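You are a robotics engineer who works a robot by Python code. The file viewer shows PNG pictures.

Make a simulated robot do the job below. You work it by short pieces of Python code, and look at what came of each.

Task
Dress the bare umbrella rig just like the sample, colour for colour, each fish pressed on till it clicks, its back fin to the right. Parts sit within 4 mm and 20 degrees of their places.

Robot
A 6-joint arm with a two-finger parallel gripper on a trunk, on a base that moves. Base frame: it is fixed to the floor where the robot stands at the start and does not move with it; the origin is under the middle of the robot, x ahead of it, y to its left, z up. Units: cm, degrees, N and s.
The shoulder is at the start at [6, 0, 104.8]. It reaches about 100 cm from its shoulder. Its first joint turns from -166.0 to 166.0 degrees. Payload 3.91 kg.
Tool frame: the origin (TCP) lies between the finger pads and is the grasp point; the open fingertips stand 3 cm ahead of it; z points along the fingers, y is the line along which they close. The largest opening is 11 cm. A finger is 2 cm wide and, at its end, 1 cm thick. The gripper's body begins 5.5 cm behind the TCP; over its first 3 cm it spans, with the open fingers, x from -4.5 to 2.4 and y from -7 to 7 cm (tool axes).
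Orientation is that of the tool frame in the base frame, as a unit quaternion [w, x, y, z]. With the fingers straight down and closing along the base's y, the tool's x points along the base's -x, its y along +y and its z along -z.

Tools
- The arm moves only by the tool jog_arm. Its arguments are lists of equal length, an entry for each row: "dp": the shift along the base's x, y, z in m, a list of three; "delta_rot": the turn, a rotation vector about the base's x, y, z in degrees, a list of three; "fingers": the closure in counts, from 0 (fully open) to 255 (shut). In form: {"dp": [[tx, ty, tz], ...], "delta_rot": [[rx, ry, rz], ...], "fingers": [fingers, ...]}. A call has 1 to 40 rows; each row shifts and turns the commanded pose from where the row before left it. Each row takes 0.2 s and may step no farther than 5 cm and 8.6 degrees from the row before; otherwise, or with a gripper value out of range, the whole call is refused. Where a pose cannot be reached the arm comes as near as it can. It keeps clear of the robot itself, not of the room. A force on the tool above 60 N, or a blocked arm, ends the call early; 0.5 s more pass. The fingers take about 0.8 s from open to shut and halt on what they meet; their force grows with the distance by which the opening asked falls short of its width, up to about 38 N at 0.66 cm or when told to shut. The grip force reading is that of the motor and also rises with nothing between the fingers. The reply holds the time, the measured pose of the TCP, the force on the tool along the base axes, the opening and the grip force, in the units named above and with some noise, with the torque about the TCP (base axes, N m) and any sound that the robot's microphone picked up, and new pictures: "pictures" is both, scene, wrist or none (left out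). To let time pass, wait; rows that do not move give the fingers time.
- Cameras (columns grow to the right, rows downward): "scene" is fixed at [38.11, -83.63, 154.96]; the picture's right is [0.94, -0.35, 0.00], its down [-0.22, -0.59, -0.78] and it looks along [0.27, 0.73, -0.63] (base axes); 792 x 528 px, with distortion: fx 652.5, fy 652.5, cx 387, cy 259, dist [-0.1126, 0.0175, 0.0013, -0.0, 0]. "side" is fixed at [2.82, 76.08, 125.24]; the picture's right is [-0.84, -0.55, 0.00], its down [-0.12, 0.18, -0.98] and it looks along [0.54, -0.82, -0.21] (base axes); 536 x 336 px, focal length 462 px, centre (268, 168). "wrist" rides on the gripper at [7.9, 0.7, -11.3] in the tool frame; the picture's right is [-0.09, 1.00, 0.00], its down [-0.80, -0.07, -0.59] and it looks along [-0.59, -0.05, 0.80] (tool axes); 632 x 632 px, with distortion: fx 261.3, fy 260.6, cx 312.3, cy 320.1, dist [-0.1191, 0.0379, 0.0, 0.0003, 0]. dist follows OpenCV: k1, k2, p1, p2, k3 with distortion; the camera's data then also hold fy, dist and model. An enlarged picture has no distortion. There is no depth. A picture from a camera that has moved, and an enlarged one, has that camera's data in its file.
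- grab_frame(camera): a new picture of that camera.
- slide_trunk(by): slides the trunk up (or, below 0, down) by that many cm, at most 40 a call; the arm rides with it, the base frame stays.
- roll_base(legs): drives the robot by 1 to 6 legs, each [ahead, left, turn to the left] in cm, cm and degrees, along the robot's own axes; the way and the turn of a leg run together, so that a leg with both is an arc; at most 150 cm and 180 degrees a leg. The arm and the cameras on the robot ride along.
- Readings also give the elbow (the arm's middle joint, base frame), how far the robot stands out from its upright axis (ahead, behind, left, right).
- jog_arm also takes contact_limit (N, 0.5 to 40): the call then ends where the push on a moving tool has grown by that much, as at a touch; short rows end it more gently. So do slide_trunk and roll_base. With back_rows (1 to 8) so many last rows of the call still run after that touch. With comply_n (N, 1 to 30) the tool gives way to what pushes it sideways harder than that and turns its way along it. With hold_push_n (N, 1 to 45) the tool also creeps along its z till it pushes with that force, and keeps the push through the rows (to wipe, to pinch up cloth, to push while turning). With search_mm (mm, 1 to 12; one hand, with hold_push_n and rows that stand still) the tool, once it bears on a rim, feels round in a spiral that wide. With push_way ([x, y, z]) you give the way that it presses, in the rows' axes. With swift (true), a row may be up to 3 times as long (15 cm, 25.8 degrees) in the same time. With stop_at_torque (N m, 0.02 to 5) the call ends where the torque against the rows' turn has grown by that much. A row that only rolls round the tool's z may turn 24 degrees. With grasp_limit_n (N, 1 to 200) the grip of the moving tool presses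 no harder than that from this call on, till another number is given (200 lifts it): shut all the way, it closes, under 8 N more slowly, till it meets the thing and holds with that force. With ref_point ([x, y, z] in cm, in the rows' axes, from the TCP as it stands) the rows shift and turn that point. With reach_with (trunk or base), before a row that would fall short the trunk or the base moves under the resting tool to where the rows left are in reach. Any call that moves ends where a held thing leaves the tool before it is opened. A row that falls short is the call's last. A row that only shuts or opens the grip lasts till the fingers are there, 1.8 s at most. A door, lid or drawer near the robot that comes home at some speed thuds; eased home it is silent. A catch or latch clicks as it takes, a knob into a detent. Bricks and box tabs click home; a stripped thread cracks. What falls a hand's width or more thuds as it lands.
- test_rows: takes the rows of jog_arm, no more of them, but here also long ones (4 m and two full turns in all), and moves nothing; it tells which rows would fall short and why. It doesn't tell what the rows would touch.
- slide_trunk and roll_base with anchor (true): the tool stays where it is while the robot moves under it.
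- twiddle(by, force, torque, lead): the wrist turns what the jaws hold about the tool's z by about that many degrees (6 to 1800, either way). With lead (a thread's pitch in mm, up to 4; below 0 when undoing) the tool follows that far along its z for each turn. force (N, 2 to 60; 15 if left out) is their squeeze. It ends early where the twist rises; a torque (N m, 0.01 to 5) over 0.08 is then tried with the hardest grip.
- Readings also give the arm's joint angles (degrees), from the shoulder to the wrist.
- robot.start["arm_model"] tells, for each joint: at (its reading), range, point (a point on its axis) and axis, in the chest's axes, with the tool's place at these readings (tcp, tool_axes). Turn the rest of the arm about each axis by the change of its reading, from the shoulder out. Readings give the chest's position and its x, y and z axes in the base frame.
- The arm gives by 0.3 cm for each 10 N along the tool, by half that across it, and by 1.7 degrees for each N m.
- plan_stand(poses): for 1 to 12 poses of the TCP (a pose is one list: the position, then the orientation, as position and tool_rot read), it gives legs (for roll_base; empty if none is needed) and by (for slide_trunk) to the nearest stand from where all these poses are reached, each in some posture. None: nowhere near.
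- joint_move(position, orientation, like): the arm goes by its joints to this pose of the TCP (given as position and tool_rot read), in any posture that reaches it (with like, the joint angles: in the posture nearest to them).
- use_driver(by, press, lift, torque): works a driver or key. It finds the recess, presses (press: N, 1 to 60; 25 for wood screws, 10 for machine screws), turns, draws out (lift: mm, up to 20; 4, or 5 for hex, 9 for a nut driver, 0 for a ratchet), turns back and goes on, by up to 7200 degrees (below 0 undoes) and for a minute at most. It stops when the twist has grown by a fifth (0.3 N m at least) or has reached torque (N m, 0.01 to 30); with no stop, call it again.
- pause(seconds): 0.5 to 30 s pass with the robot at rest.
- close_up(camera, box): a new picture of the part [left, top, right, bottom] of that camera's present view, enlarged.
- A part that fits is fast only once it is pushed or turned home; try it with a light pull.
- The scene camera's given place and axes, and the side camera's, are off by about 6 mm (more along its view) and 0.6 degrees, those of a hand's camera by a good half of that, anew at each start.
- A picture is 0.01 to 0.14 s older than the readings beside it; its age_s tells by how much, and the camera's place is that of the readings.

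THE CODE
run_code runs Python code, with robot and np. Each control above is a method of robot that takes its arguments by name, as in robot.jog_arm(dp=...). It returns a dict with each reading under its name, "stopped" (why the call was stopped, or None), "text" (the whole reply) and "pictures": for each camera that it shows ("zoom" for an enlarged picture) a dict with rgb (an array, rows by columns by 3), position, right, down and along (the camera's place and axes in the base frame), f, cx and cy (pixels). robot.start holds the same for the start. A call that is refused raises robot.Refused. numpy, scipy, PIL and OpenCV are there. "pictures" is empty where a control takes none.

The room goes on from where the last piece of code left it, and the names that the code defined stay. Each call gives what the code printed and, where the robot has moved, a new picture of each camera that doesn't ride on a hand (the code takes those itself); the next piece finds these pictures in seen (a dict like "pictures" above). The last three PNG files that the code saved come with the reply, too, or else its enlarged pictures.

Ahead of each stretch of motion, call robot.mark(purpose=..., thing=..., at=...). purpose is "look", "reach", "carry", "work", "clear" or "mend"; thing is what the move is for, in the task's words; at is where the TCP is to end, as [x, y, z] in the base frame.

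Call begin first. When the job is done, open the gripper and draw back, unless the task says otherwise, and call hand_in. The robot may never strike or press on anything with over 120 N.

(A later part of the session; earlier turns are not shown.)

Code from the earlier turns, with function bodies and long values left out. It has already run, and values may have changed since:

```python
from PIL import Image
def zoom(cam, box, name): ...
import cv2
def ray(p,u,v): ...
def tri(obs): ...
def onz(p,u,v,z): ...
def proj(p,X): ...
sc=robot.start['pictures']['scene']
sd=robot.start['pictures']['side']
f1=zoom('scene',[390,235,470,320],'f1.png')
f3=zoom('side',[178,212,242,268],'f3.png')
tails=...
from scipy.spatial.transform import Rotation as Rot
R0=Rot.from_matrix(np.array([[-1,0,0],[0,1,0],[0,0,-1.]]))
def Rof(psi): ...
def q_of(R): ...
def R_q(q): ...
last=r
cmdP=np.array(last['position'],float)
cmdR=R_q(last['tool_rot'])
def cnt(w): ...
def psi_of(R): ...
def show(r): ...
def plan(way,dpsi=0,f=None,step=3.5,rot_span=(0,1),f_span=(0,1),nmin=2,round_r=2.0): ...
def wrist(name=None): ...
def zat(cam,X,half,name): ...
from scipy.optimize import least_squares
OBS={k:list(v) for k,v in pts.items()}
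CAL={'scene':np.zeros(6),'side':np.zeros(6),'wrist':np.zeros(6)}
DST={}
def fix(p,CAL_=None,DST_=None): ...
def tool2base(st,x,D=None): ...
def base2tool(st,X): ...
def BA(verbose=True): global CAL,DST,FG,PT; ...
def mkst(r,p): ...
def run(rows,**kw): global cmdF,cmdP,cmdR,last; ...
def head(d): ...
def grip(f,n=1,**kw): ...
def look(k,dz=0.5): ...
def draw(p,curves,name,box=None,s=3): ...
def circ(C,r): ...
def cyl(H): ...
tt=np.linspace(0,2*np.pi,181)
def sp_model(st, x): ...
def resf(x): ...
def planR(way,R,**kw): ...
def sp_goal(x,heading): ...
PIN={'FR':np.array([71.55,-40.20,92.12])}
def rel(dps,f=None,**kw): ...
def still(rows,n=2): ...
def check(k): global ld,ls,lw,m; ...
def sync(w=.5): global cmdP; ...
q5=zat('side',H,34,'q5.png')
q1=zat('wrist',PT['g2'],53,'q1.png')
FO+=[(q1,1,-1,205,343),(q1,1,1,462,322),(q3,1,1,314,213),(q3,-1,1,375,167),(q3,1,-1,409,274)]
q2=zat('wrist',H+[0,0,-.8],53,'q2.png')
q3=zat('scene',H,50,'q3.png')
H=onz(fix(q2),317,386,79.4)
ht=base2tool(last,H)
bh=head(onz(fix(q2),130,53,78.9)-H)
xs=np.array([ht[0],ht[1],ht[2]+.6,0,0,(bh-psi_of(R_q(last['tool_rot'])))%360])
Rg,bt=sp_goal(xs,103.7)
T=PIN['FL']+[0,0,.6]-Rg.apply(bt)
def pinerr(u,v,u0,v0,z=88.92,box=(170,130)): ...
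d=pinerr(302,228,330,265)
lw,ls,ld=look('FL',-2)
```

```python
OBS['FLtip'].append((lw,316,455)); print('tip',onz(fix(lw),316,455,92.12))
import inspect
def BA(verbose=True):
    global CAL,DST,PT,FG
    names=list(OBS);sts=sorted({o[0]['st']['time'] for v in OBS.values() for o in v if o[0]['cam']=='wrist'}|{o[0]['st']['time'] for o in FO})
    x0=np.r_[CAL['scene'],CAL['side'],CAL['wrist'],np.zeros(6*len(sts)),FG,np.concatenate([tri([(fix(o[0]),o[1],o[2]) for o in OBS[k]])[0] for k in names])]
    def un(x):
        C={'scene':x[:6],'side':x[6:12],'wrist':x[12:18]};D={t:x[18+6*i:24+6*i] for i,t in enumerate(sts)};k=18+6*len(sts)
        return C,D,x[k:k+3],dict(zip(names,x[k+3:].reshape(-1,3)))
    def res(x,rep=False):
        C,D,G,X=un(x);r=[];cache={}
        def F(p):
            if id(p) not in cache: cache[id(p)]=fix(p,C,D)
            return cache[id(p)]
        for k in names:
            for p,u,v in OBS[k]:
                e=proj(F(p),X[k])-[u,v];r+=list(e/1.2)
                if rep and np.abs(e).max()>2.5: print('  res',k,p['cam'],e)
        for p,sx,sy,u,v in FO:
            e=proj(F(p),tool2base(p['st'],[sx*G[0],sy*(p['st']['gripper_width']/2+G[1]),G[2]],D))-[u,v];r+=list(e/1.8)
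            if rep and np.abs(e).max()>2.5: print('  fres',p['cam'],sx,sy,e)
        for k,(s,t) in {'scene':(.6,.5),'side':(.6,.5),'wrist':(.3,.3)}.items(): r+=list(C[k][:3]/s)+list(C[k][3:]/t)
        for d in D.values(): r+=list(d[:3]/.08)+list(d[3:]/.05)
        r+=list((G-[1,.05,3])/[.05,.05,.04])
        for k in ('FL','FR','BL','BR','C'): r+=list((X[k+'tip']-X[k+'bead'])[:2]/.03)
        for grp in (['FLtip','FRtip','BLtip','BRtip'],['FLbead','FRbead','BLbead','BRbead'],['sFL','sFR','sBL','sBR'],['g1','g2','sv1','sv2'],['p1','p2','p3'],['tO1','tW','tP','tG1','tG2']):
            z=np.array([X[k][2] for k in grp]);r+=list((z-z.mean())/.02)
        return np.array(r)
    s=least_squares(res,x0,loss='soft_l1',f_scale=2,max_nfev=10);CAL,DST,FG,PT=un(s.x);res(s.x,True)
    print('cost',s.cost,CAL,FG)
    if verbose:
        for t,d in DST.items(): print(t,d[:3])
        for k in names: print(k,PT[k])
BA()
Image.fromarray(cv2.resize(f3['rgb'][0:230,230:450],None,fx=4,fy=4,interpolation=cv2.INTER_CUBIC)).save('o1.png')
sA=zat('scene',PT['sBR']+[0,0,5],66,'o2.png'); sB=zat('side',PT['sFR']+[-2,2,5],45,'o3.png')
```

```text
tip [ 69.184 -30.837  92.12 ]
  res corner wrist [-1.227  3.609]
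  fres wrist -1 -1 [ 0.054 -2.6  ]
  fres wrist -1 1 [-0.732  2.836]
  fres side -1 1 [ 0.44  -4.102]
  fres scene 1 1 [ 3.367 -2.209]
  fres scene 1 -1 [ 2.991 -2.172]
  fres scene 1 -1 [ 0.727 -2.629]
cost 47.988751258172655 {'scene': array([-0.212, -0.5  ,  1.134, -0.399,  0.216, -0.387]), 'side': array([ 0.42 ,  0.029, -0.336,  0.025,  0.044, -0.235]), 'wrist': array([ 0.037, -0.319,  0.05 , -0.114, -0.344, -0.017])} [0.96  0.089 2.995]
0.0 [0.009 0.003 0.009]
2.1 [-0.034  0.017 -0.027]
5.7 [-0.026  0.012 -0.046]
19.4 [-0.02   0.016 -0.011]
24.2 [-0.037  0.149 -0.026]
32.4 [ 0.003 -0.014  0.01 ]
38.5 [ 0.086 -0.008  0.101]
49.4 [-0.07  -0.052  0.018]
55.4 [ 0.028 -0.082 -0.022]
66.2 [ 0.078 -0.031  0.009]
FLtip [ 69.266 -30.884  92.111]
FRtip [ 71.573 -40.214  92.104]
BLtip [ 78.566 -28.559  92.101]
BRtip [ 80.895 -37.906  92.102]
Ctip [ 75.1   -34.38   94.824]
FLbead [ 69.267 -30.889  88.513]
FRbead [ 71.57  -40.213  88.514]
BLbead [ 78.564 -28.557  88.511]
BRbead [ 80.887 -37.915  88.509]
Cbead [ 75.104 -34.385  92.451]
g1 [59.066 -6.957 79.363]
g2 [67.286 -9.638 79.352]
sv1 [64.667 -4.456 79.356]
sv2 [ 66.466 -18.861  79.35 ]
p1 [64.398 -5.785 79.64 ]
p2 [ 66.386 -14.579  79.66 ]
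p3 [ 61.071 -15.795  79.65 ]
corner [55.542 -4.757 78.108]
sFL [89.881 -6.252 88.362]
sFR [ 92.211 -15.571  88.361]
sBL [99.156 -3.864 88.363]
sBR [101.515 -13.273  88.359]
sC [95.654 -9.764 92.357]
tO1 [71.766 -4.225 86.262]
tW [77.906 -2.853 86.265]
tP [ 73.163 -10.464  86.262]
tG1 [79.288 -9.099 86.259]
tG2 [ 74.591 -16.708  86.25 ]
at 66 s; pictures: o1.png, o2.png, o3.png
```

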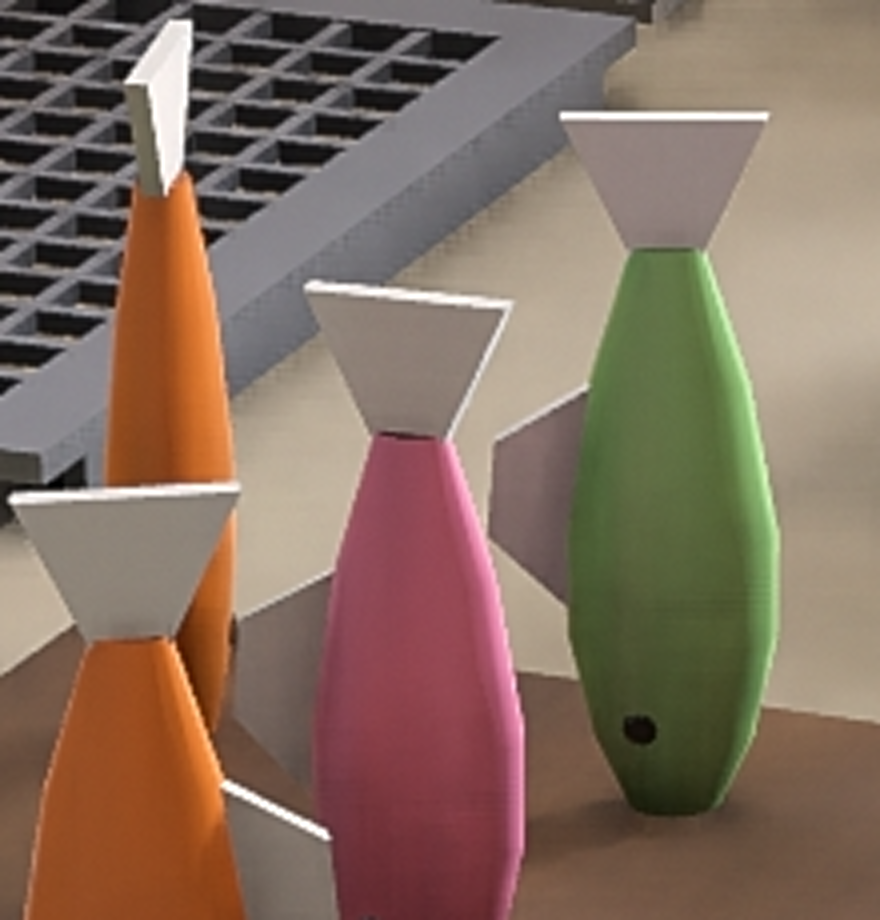

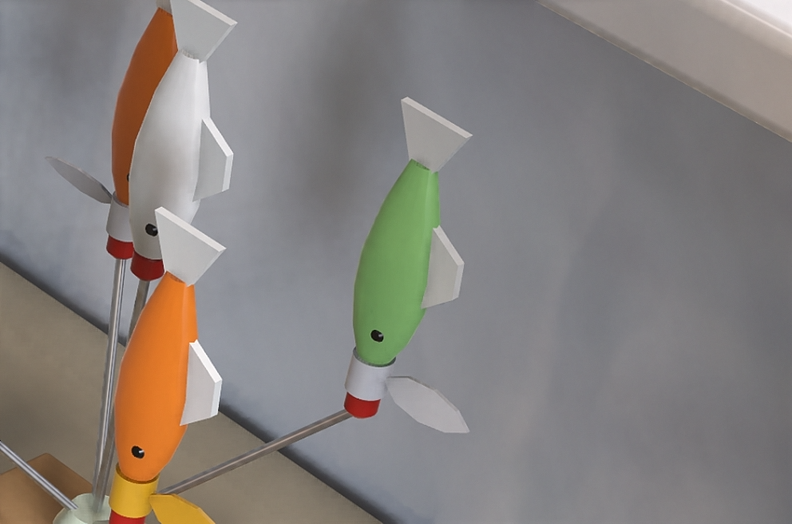

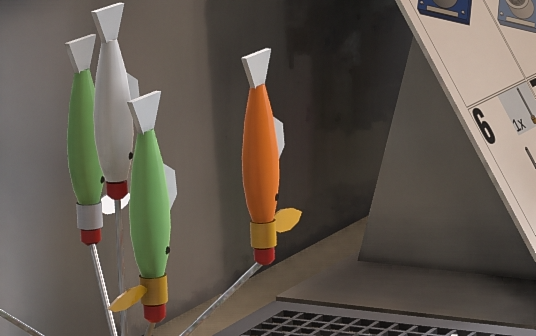

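```python
FISH={}
for k,(A,B) in tails.items():
    A=onz(fix(f1),A[0][1],A[0][2],86.26);B=onz(fix(f1),B[0][1],B[0][2],86.26);h_=head(B-A)-(180 if k=='O1' else 0)
    FISH[k]=((PT['t'+k] if 't'+k in PT else (A+B)/2)[:2],h_);print(k,(A+B)/2,h_)
print('sign',onz(fix(f1),500,152,77),tri([(fix(sc),525,113),(fix(sd),105,157)]),onz(fix(sc),337,160,77))
for k in ('FL','FR','BL','BR','C'): PIN[k]=PT[k+'tip'].copy()
SEC=[(0,.55,.52),(.9,.95,.68),(2.0,1.19,.76),(3.1,1.19,.76),(4.8,.9,.58),(6.55,.42,.3)]
def fish_curves(T):
    C=[T(np.c_[a_*np.cos(tt),b_*np.sin(tt),z+0*tt]) for z,a_,b_ in (SEC[0],SEC[2],SEC[5])]
    C.append(T(np.array([[1.18,.11,8.1],[-1.18,.11,8.1],[-1.18,-.11,8.1],[1.18,-.11,8.1],[1.18,.11,8.1]])));return C
def Tw(N,h): return lambda P: Rot.from_euler('z',h,degrees=True).apply(P)+N
robot.mark(purpose='clear',thing='gold spinner blade',at=[69.2,-31,98])
grip(cnt(3.2))
sync();xy,h_=FISH['O2'];Rg=Rof(h_);T=np.r_[xy,84.4]
robot.mark(purpose='reach',thing='orange fish',at=[float(T[0]),float(T[1]),82.65])
run(still(planR([[cmdP[0],cmdP[1],99],[T[0],T[1],96],T],Rg,step=3.2,rot_span=(.15,.65),round_r=3),2))
def lookfish(k):
    global q1,q3,q5
    xy,h_=FISH[k];N=np.r_[xy,78.15]
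    q1=zat('wrist',N+[0,0,4.5],66,None); q3=zat('scene',N+[0,0,3],50,None); q5=zat('side',N+[0,0,3],45,'q5.png')
    draw(q1,fish_curves(Tw(N,h_)),'q1.png',(116,0,516,632),2);draw(q3,fish_curves(Tw(N,h_)),'q3.png',None,1)
lookfish('O2')
```

```text
O1 [71.763 -4.197 86.26 ] -139.28730838886526
W [77.925 -2.832 86.26 ] 2.4113489245104422
P [ 73.189 -10.468  86.26 ] 17.331629973385624
G1 [79.326 -9.077 86.26 ] -8.374937205194078
G2 [ 74.575 -16.735  86.26 ] 30.90144010077723
O2 [ 80.732 -15.308  86.26 ] -59.025431775402936
sign [82.645  1.901 77.   ] (array([ 96.937,   4.764, 103.51 ]), [0.09, 0.09]) [73.958 43.663 77.   ]
t 67.0 pos [ 69.127 -30.901  92.33 ] cmd [ 69.238 -31.161  92.254] psi -99.1 z [ 0.001  0.004 -1.   ] F [-0.6, -0.5, 0.0] w 3.16 gf 0.0 stop None
   j [6.7, 36.5, 0.0, 99.7, 0.1, 43.7, 92.5] ['mean force: [0.11, -0.22, -0.04]']
   raw [69.27, -30.97, 92.26]
t 70.3 pos [ 80.806 -15.168  84.304] cmd [ 80.732 -15.308  84.4  ] psi -59.2 z [-0.006 -0.001 -1.   ] F [0.1, -0.1, -0.5] w 3.16 gf 0.1 stop None
   j [-11.5, 53.8, 0.0, 81.9, -0.1, 44.5, 71.0] ['mean force: [0.47, 0.26, -0.21]']
   raw [80.92, -15.23, 84.42]
at 70 s; pictures: scene, side, q5.png, q1.png, q3.png
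```

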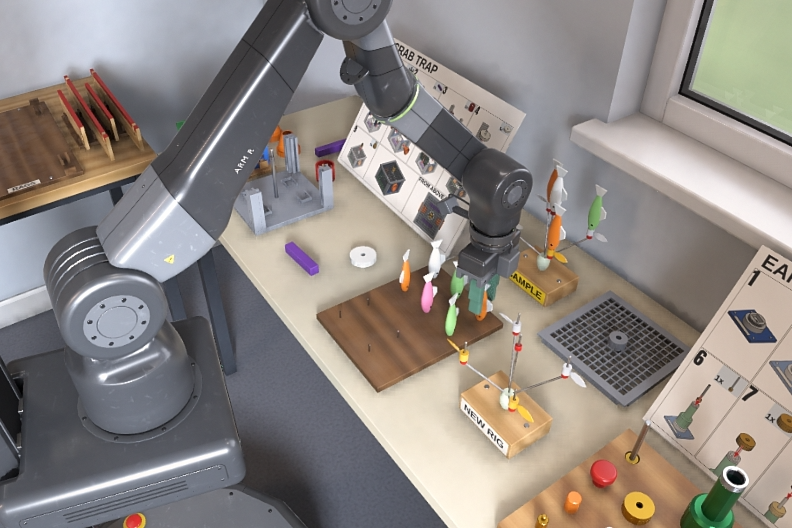

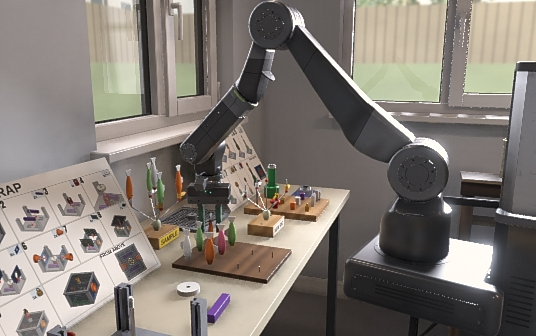

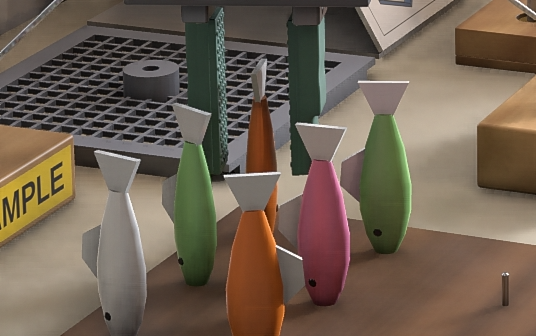

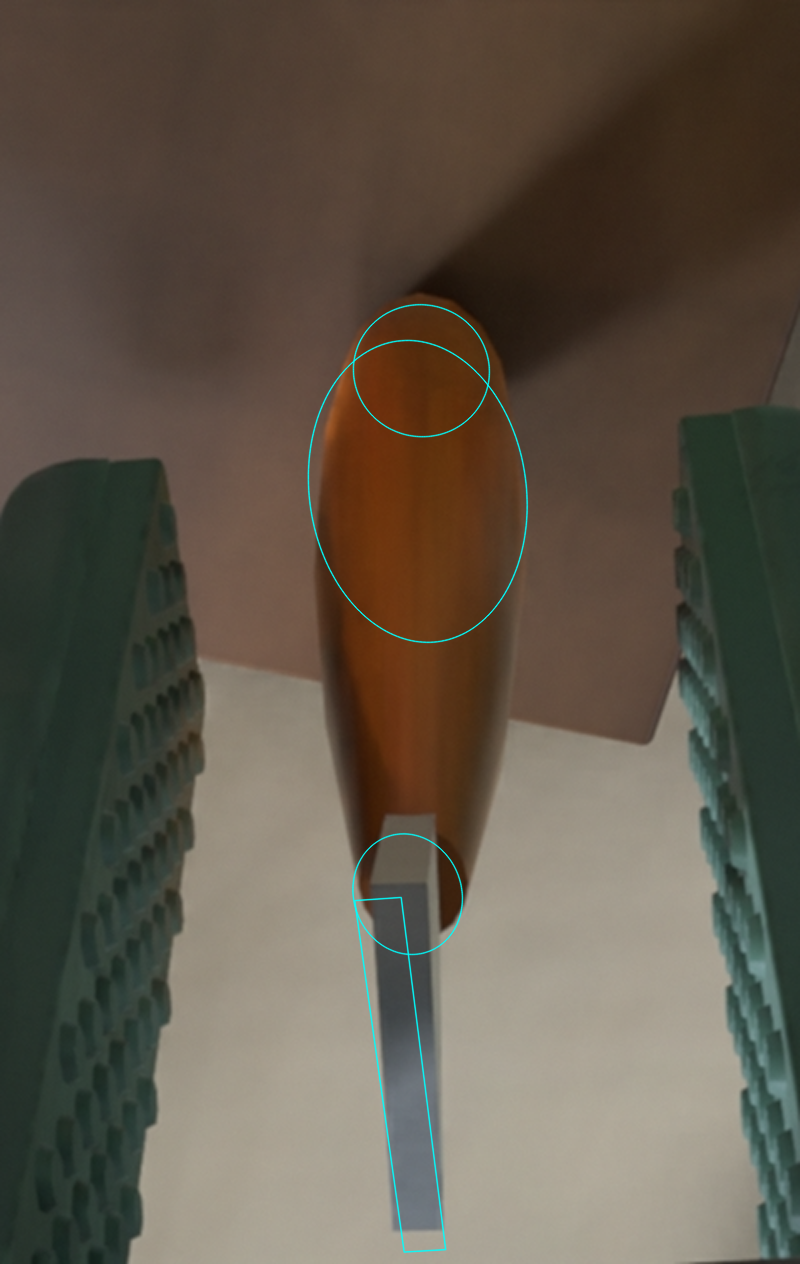

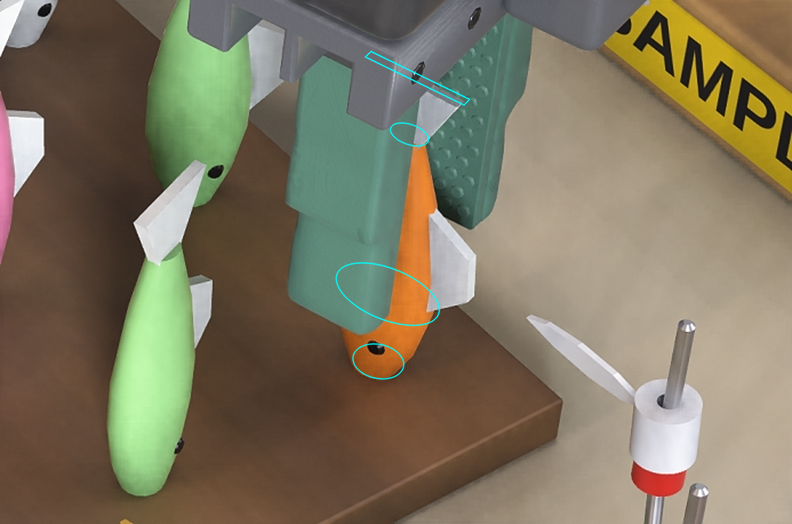

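```python
SEC=[(0,.55,.52),(.9,.95,.64),(2.0,1.19,.70),(3.1,1.19,.70),(4.8,.9,.55),(6.55,.42,.3)]
def tailfix(n,f_):
    z=86.26+(last['position'][2]-last['raw'][2])/2
    A=onz(fix(q1),116+n[0]/2,n[1]/2,z);B=onz(fix(q1),116+f_[0]/2,f_[1]/2,z)
    C=(A+B)/2;d=C-tool2base(last,[0,0,2]);d[2]=82.65-(last['position'][2]+last['raw'][2])/2
    dpsi=(head(B-A)-psi_of(R_q(last['tool_rot']))+180)%360-180
    print('tail',C,np.linalg.norm(B-A),head(B-A),'d',d,'dpsi',dpsi);return d,dpsi
d,dpsi=tailfix((399.5,883),(417.5,1230))
sync(1)
run(still(plan([cmdP+[d[0],d[1],-.7],cmdP+d],dpsi=dpsi,step=.8,nmin=4),1))
grip(255,grasp_limit_n=35)
lookfish('O2')
```

```text
tail [ 80.727 -15.222  86.202] 2.3046886324313007 -62.39124512572735 d [-0.066 -0.052 -1.712] dpsi -3.1467922885386486
t 71.4 pos [ 80.545 -15.21   82.697] cmd [ 80.797 -15.251  82.65 ] psi -62.3 z [-0.005  0.001 -1.   ] F [-0.2, -0.5, 1.1] w 3.16 gf 0.1 stop None
   j [-11.4, 55.5, 0.0, 82.1, -0.1, 42.6, 74.0] []
   raw [80.68, -15.42, 82.63]
t 72.2 pos [ 80.604 -15.067  82.776] cmd [ 80.797 -15.251  82.65 ] psi -62.2 z [-0.005 -0.002 -1.   ] F [0.1, -0.9, 0.2] w 1.29 gf 37.6 stop None
   j [-11.5, 55.5, 0.0, 82.0, -0.1, 42.7, 74.1] ['mean force: [-0.03, 0.38, 0.09]']
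   raw [80.7, -15.23, 82.75]
at 72 s; pictures: scene, side, q5.png, q1.png, q3.png
```

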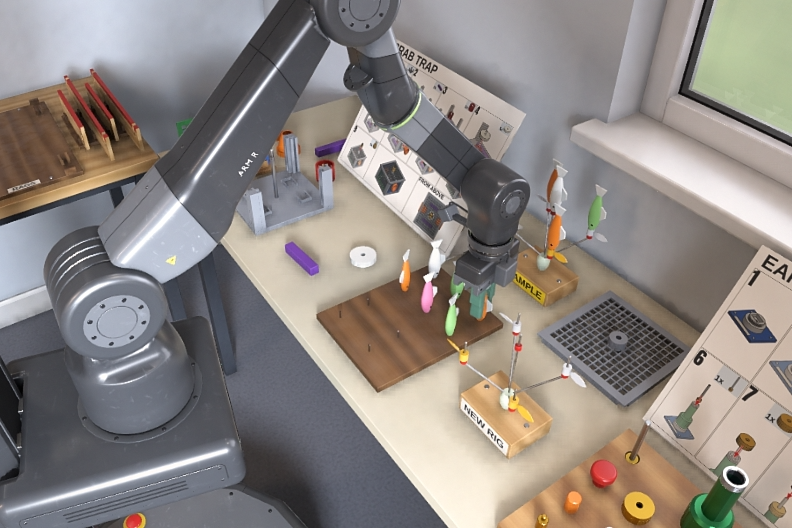

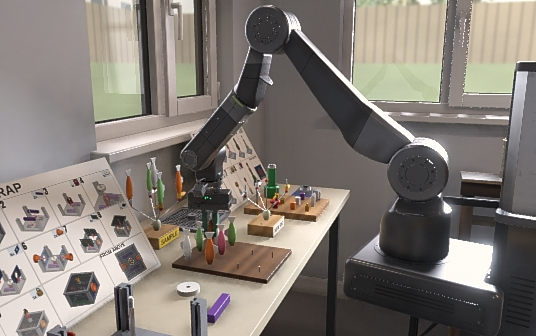

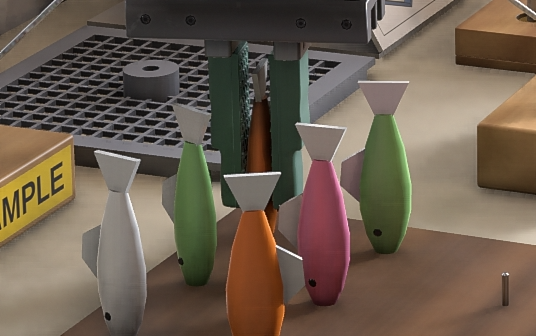

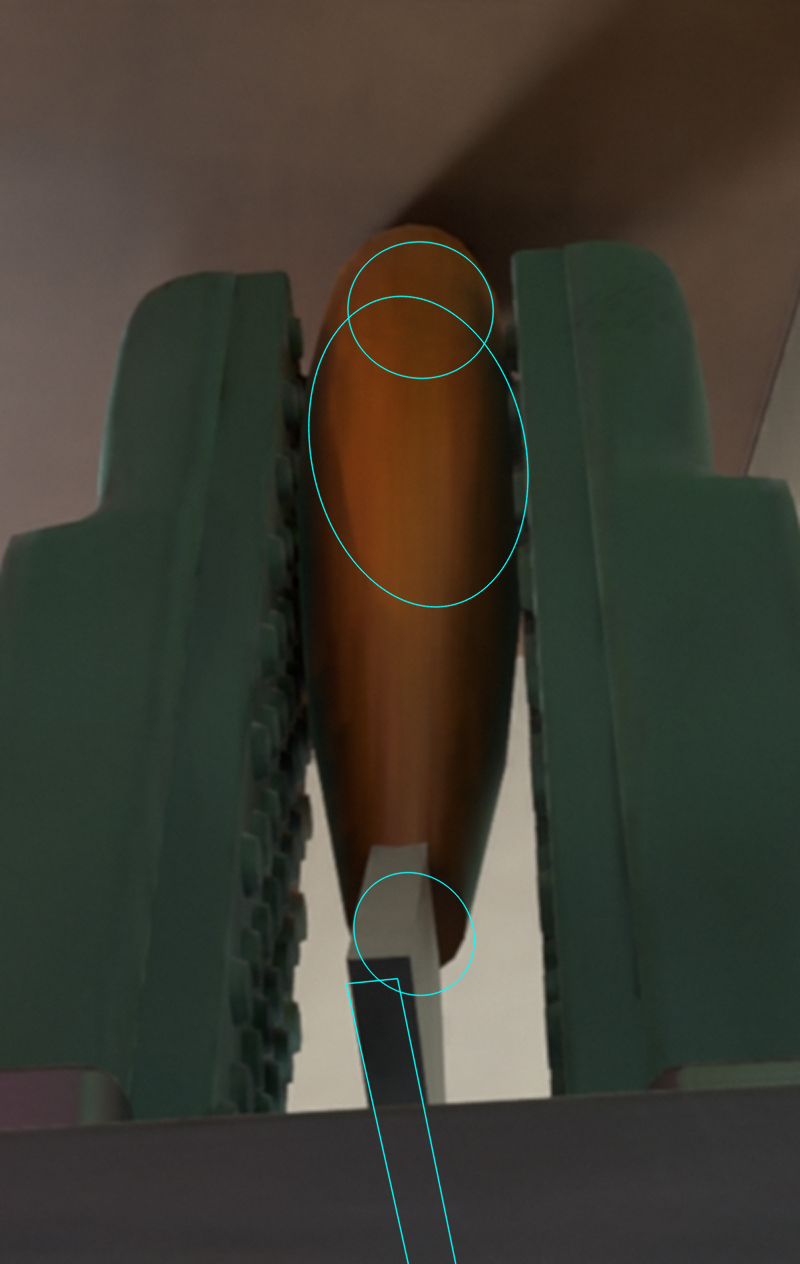

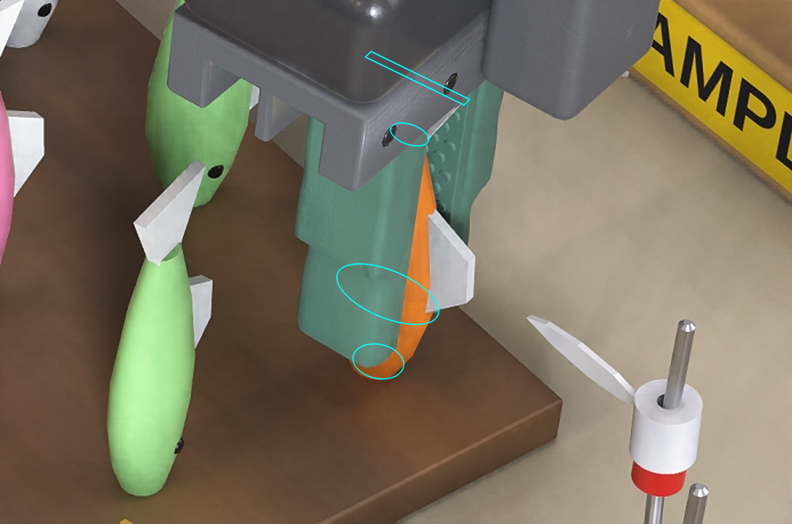

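```python
def fish_T(st,x):
    # x: nose in tool, tilt about tool y, yaw
    R=Rot.from_euler('y',x[3],degrees=True)*R0*Rot.from_euler('z',x[4],degrees=True)
    return lambda P: tool2base(st,R.apply(P)+x[:3])
def fit_fish(p,nose,tail,z0,zs=.05):
    W=fix(p);nose=np.array([116+nose[0]/2,nose[1]/2]);tail=np.array([116+tail[0]/2,tail[1]/2])
    def rf(x):
        T=fish_T(p['st'],x);n=proj(W,fish_curves(T)[0])
        return np.r_[n[:,1].min()-nose[1],(n[:,0].mean()-nose[0])/2,proj(W,T(np.array([-1.16,0,8.1])))-tail,(x[2]-z0)/zs,x[1]/.03]
    s=least_squares(rf,[0,0,z0,0,0]);print('fish in hand',s.x,s.fun);return s.x
xf=fit_fish(q1,(412,225),(379.5,958),4.58)
def fish_goal(x,heading=-76.1):
    Rt=Rot.from_euler('y',x[3],degrees=True);return Rof(heading-x[4])*Rt.inv()
def cat(*R): return {k:sum((r[k] for r in R),[]) for k in R[0]}
def lift_and_plan(way,Rg,**kw):
    global cmdP
    up=[.4,.7,1.0,1.3];first=dict(dp=[[0,0,u/100] for u in up],delta_rot=[[0,0,0]]*4,fingers=[255]*4)
    keep=cmdP.copy();cmdP=cmdP+[0,0,sum(up)];rest=planR(way,Rg,**kw);cmdP=keep
    return still(cat(first,rest),2)
x_=xf.copy();x_[3]=0;Rg=fish_goal(x_);T=PIN['FR']+[0,0,1.5]-Rg.apply(xf[:3])
sync()
robot.mark(purpose='carry',thing='orange fish',at=[float(T[0]),float(T[1]),95.2])
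run(lift_and_plan([[cmdP[0],cmdP[1],100],[77,-25.5,101.5],[T[0],T[1],101.5],T],Rg,step=3.5,rot_span=(.3,.8),round_r=3))
def checkfish(k):
    global lw,ls,ld,lf
    lw,ls,ld=look(k,0.3);T=fish_T(last,xf);N=T(np.zeros(3));print('nose',N,'axis',T(np.array([0,0,1.]))-N,'pin',PIN[k])
    lf=zat('wrist',T(np.array([0,0,3.3])),66,None)
    ex=[circ(np.r_[N[:2],PIN[k][2]],.07),circ(np.r_[N[:2],PIN[k][2]-2.03],.15)]
    draw(lf,fish_curves(T)+ex,'lw.png',(116,0,516,632),2)
    draw(ls,fish_curves(T)[:1]+[np.array([N,np.r_[N[:2],PIN[k][2]-2]])],'ls.png',(250,50,550,420),2)
checkfish('FR')
```

```text
fish in hand [-0.124 -0.01   4.579 -0.294  1.085] [-0.016  0.329  0.     0.    -0.026 -0.349]
t 77.2 pos [ 71.444 -40.174  98.3  ] cmd [ 71.556 -40.091  98.183] psi -77.3 z [-0.001 -0.001 -1.   ] F [1.5, -0.3, -0.2] w 1.29 gf 38.0 stop None
   j [17.2, 35.5, 0.0, 87.8, -0.2, 56.6, 60.3] ['mean force: [0.0, -0.03, -0.3]']
   raw [71.62, -40.04, 98.2]
nose [ 71.457 -40.304  93.721] axis [-0.     0.006  1.   ] pin [ 71.573 -40.214  92.104]
at 77 s; pictures: scene, side, ld.png, lw.png, ls.png
```

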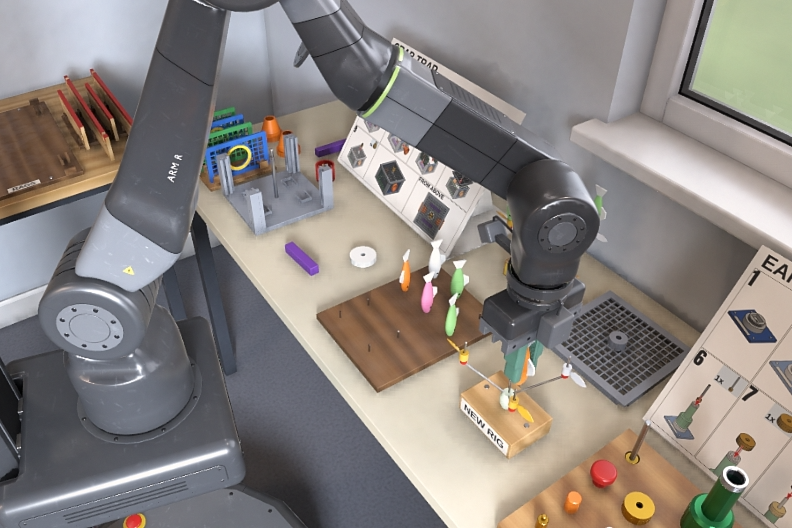

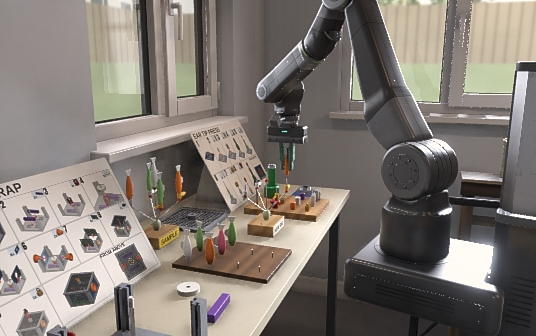

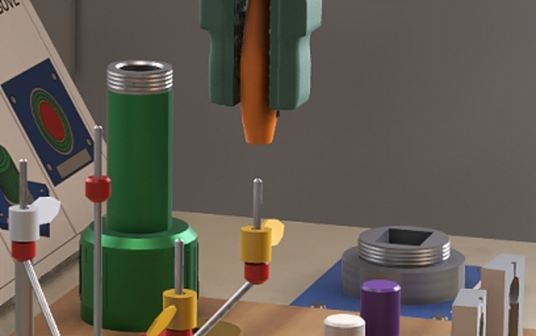

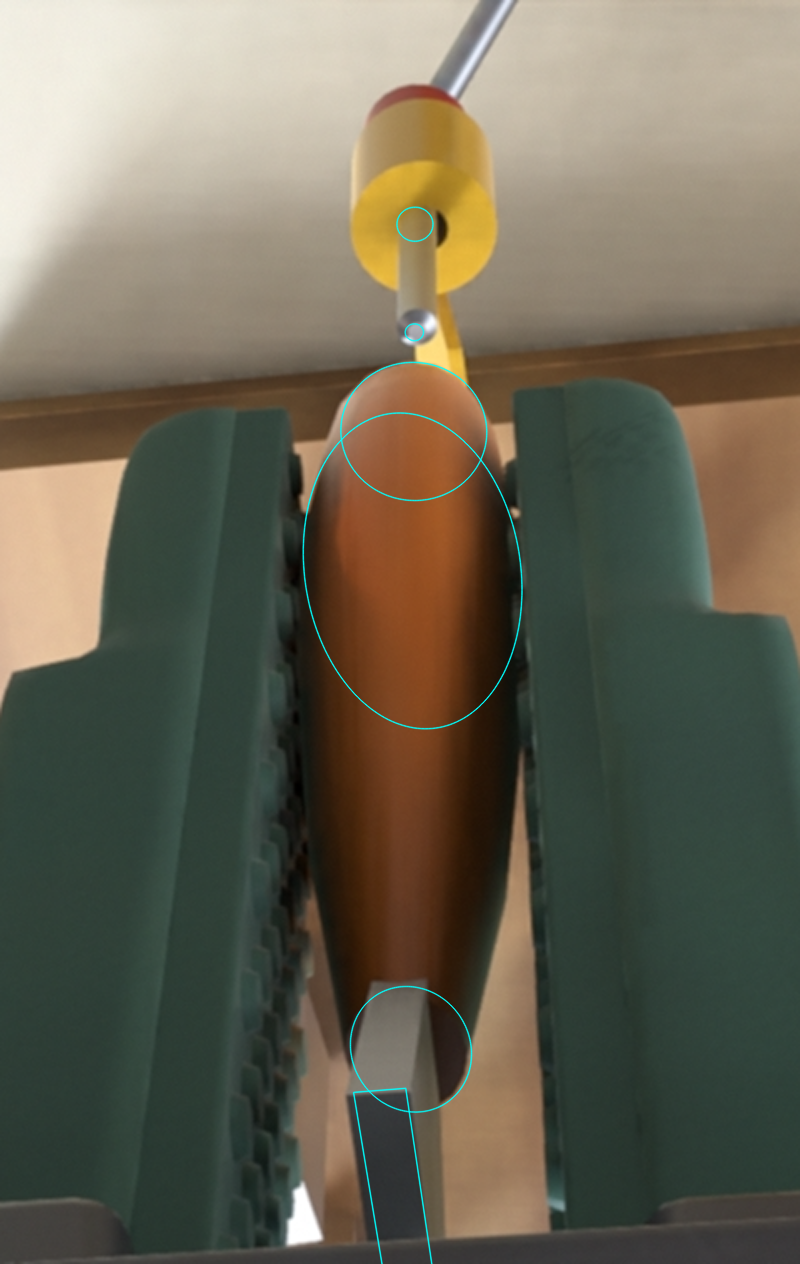

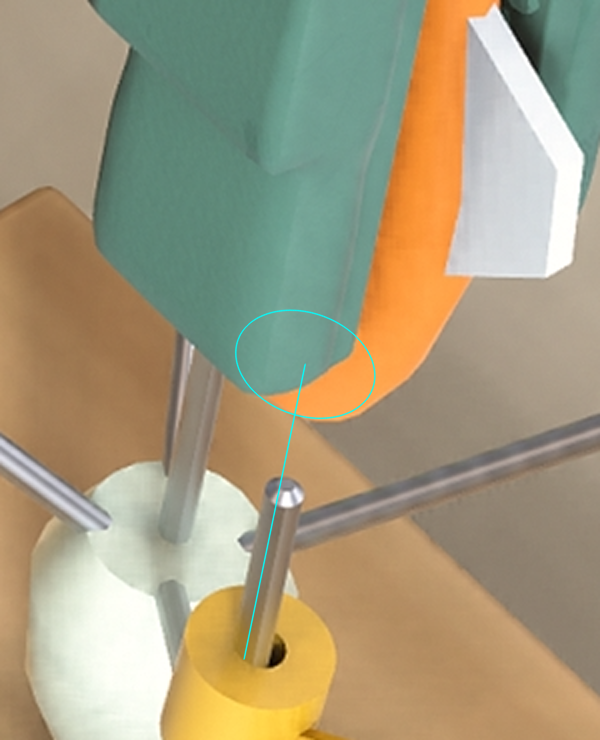

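```python
sync(1)
rel([[.02,.05,-.45],[0,0,-.45],[0,0,-.4],[0,0,-.25],[0,0,-.25],[0,0,-.3],[0,0,-.4],[0,0,-.4],[0,0,-.3],[0,0,-.3]],contact_limit=8)
checkfish('FR')
```

```text
t 79.5 pos [ 71.473 -40.016  94.726] cmd [ 71.552 -40.057  94.75 ] psi -77.1 z [-0.002 -0.001 -1.   ] F [1.6, -0.3, 0.8] w 1.29 gf 37.8 stop None
   j [17.2, 38.7, 0.0, 89.3, -0.2, 51.9, 60.3] ['heard: snap']
   raw [71.6, -40.17, 94.76]
nose [ 71.483 -40.144  90.148] axis [0.001 0.006 1.   ] pin [ 71.573 -40.214  92.104]
at 80 s; pictures: scene, side, ld.png, lw.png, ls.png
```

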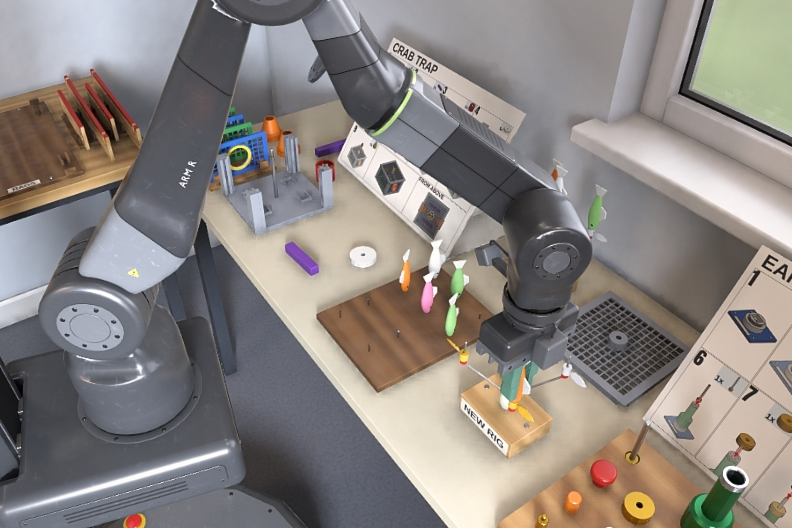

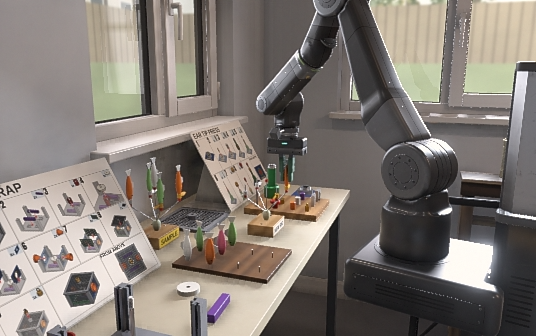

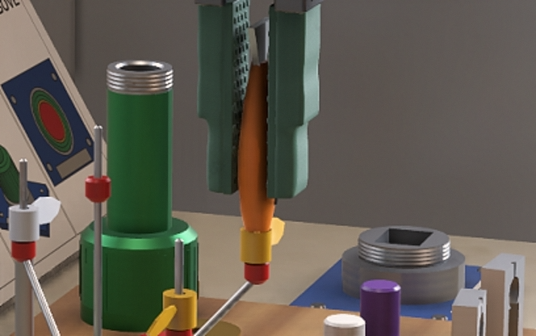

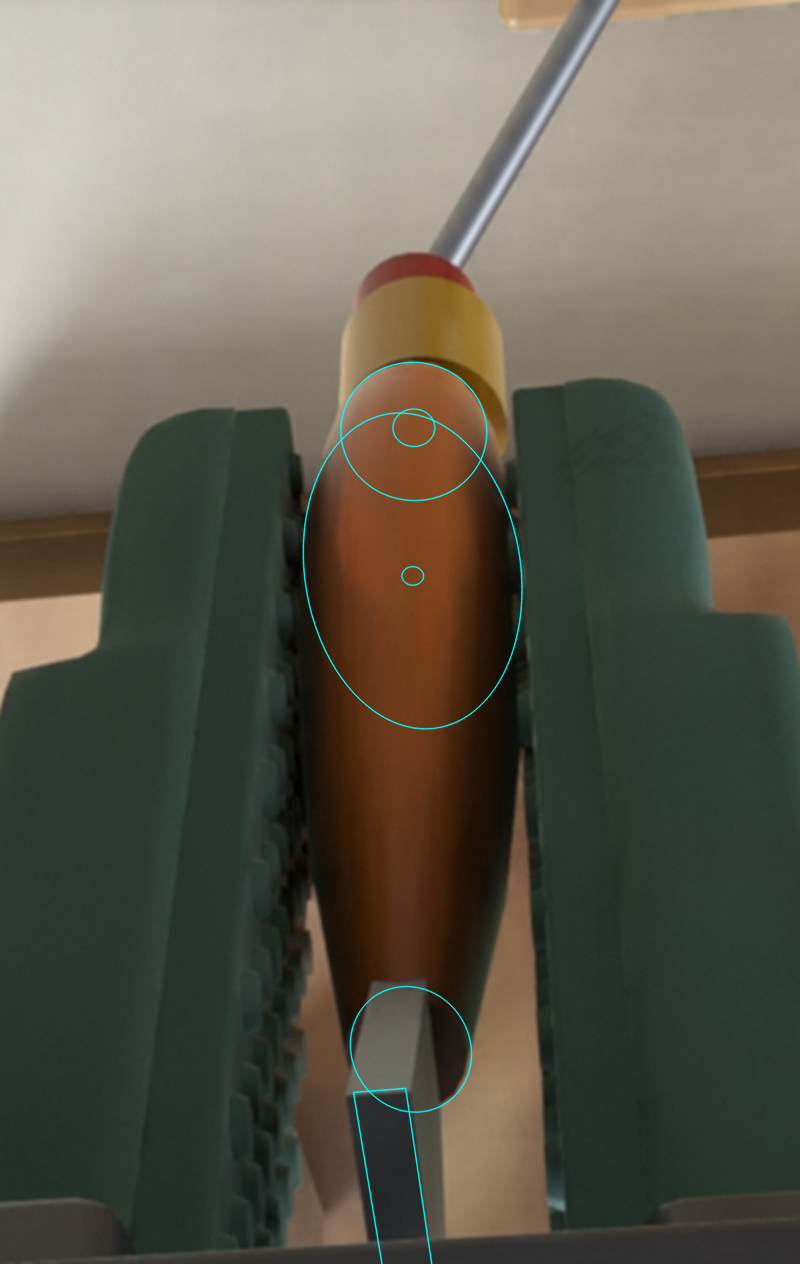

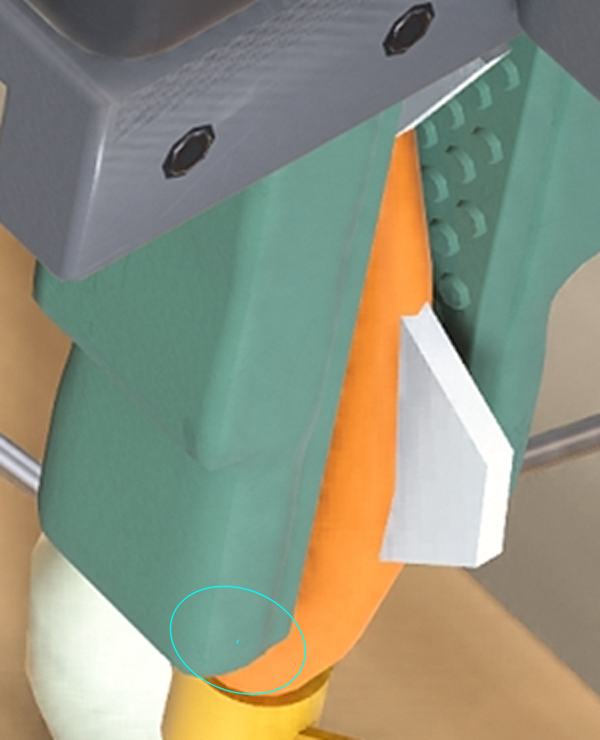

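```python
robot.mark(purpose='work',thing='orange fish',at=[float(v) for v in cmdP])
rel([[0,0,-.22],[0,0,0],[0,0,0]],contact_limit=15)
rel([[0,0,.2],[0,0,.14],[0,0,0],[0,0,0]])
ld=zat('side',PIN['FR']+[0,0,.3],34,'ld.png'); lw=zat('wrist',PIN['FR']+[0,0,-2],53,'lw.png')
```

```text
t 80.4 pos [ 71.473 -40.02   94.729] cmd [ 71.552 -40.057  94.53 ] psi -77.2 z [-0.001 -0.001 -1.   ] F [3.0, -1.1, 6.7] w 1.29 gf 38.0 stop None
   j [17.2, 38.8, 0.0, 89.3, -0.2, 51.9, 60.4] ['mean force: [2.73, -0.24, 7.36]']
   raw [71.59, -40.16, 94.76]
t 81.3 pos [ 71.474 -40.026  94.723] cmd [ 71.552 -40.057  94.87 ] psi -77.2 z [-0.001 -0.002 -1.   ] F [2.8, -0.3, -1.1] w 1.29 gf 38.0 stop None
   j [17.2, 38.6, 0.0, 89.4, -0.2, 51.8, 60.4] ['mean force: [3.3, -0.84, -0.07]']
   raw [71.59, -40.17, 94.76]
at 81 s; pictures: scene, side, ld.png, lw.png
```

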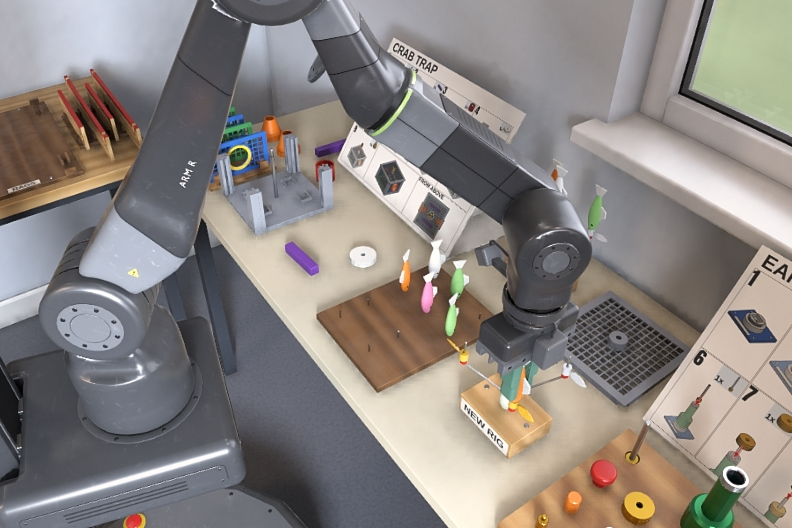

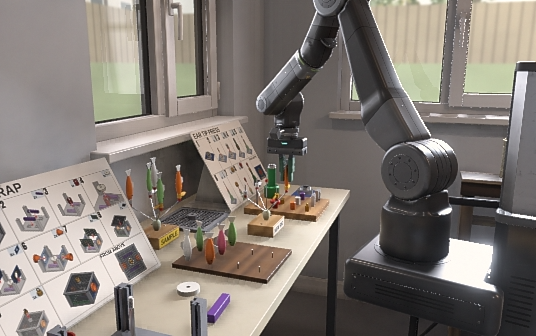

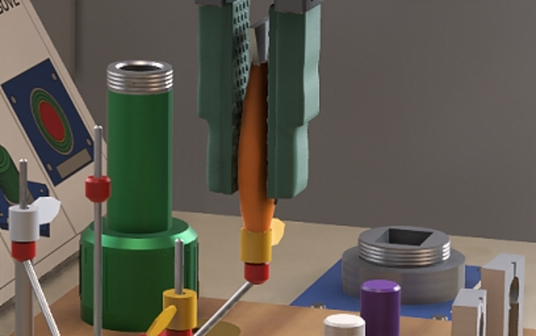

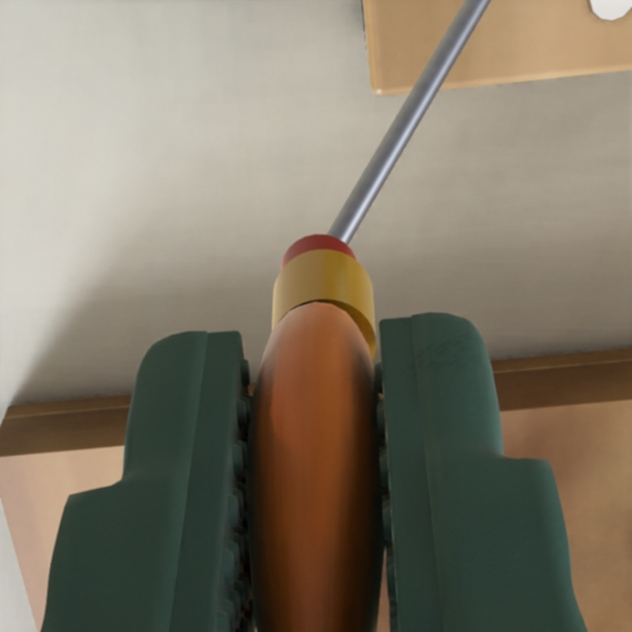

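```python
rel([[0,0,.15],[0,0,0],[0,0,0]])
```

```text
t 82.0 pos [ 71.483 -40.026  94.725] cmd [ 71.552 -40.057  95.02 ] psi -77.2 z [-0.002 -0.001 -1.   ] F [1.4, 1.3, -3.3] w 1.29 gf 37.7 stop None
   j [17.2, 38.7, 0.0, 89.3, -0.2, 51.9, 60.4] ['mean force: [2.02, 0.05, -3.42]']
   raw [71.6, -40.17, 94.76]
at 82 s; pictures: scene, side
```

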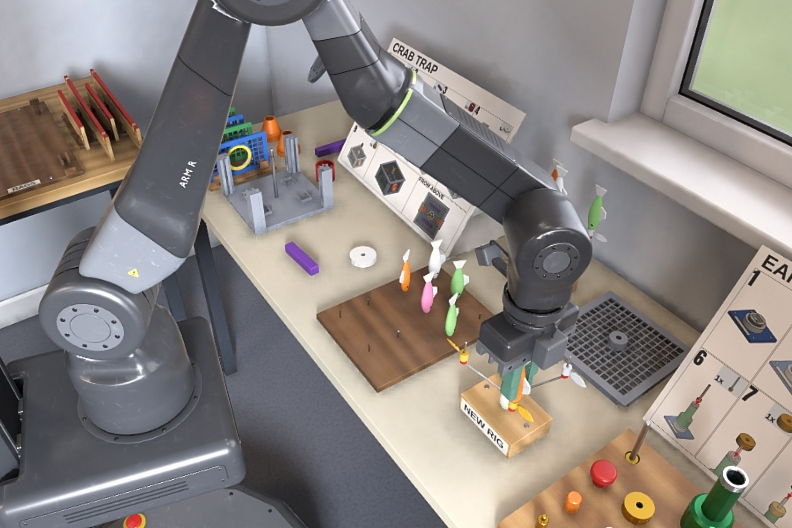

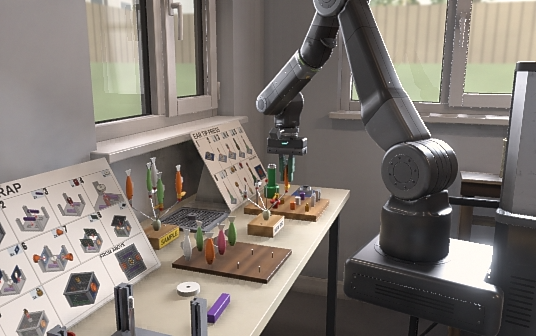

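```python
def next_fish(k,name,prev,mid,rot_span,zc=94.5):
    robot.mark(purpose='clear',thing=prev,at=[float(cmdP[0]),float(cmdP[1]),103])
    grip(cnt(3.2))
    sync();xy,h_=FISH[k];Rg=Rof(h_);T=np.r_[xy,84.4]
    robot.mark(purpose='reach',thing=name,at=[float(T[0]),float(T[1]),82.65])
    rows=still(planR([[cmdP[0],cmdP[1],104.3]]+mid+[[T[0],T[1],zc],T],Rg,step=3.5,rot_span=rot_span,round_r=3),2)
    t=robot.test_rows(**rows)['text'];print(t)
    if 'every row is in reach' in t: run(rows);lookfish(k)
next_fish('G2','green fish','orange fish',[[73.5,-26,101]],(.22,.8))
```

```text
t 83.1 pos [ 71.464 -40.094  94.886] cmd [ 71.552 -40.057  95.02 ] psi -77.2 z [-0.002  0.    -1.   ] F [-0.6, -0.1, -0.2] w 3.2 gf 0.0 stop None
   j [17.2, 38.6, 0.0, 89.3, -0.2, 52.2, 60.3] ['mean force: [0.54, -0.2, -1.11]']
   raw [71.54, -40.18, 94.96]
every row is in reach
t 89.5 pos [ 74.51  -16.646  84.269] cmd [ 74.591 -16.708  84.4  ] psi 30.7 z [-0.004 -0.004 -1.   ] F [0.5, 0.2, -0.7] w 3.2 gf 0.0 stop None
   j [-11.3, 49.2, 0.0, 93.9, -0.4, 36.9, -18.9] ['mean force: [-0.25, -0.04, -0.12]']
   raw [74.6, -16.75, 84.24]
at 90 s; pictures: scene, side, q5.png, q1.png, q3.png
```

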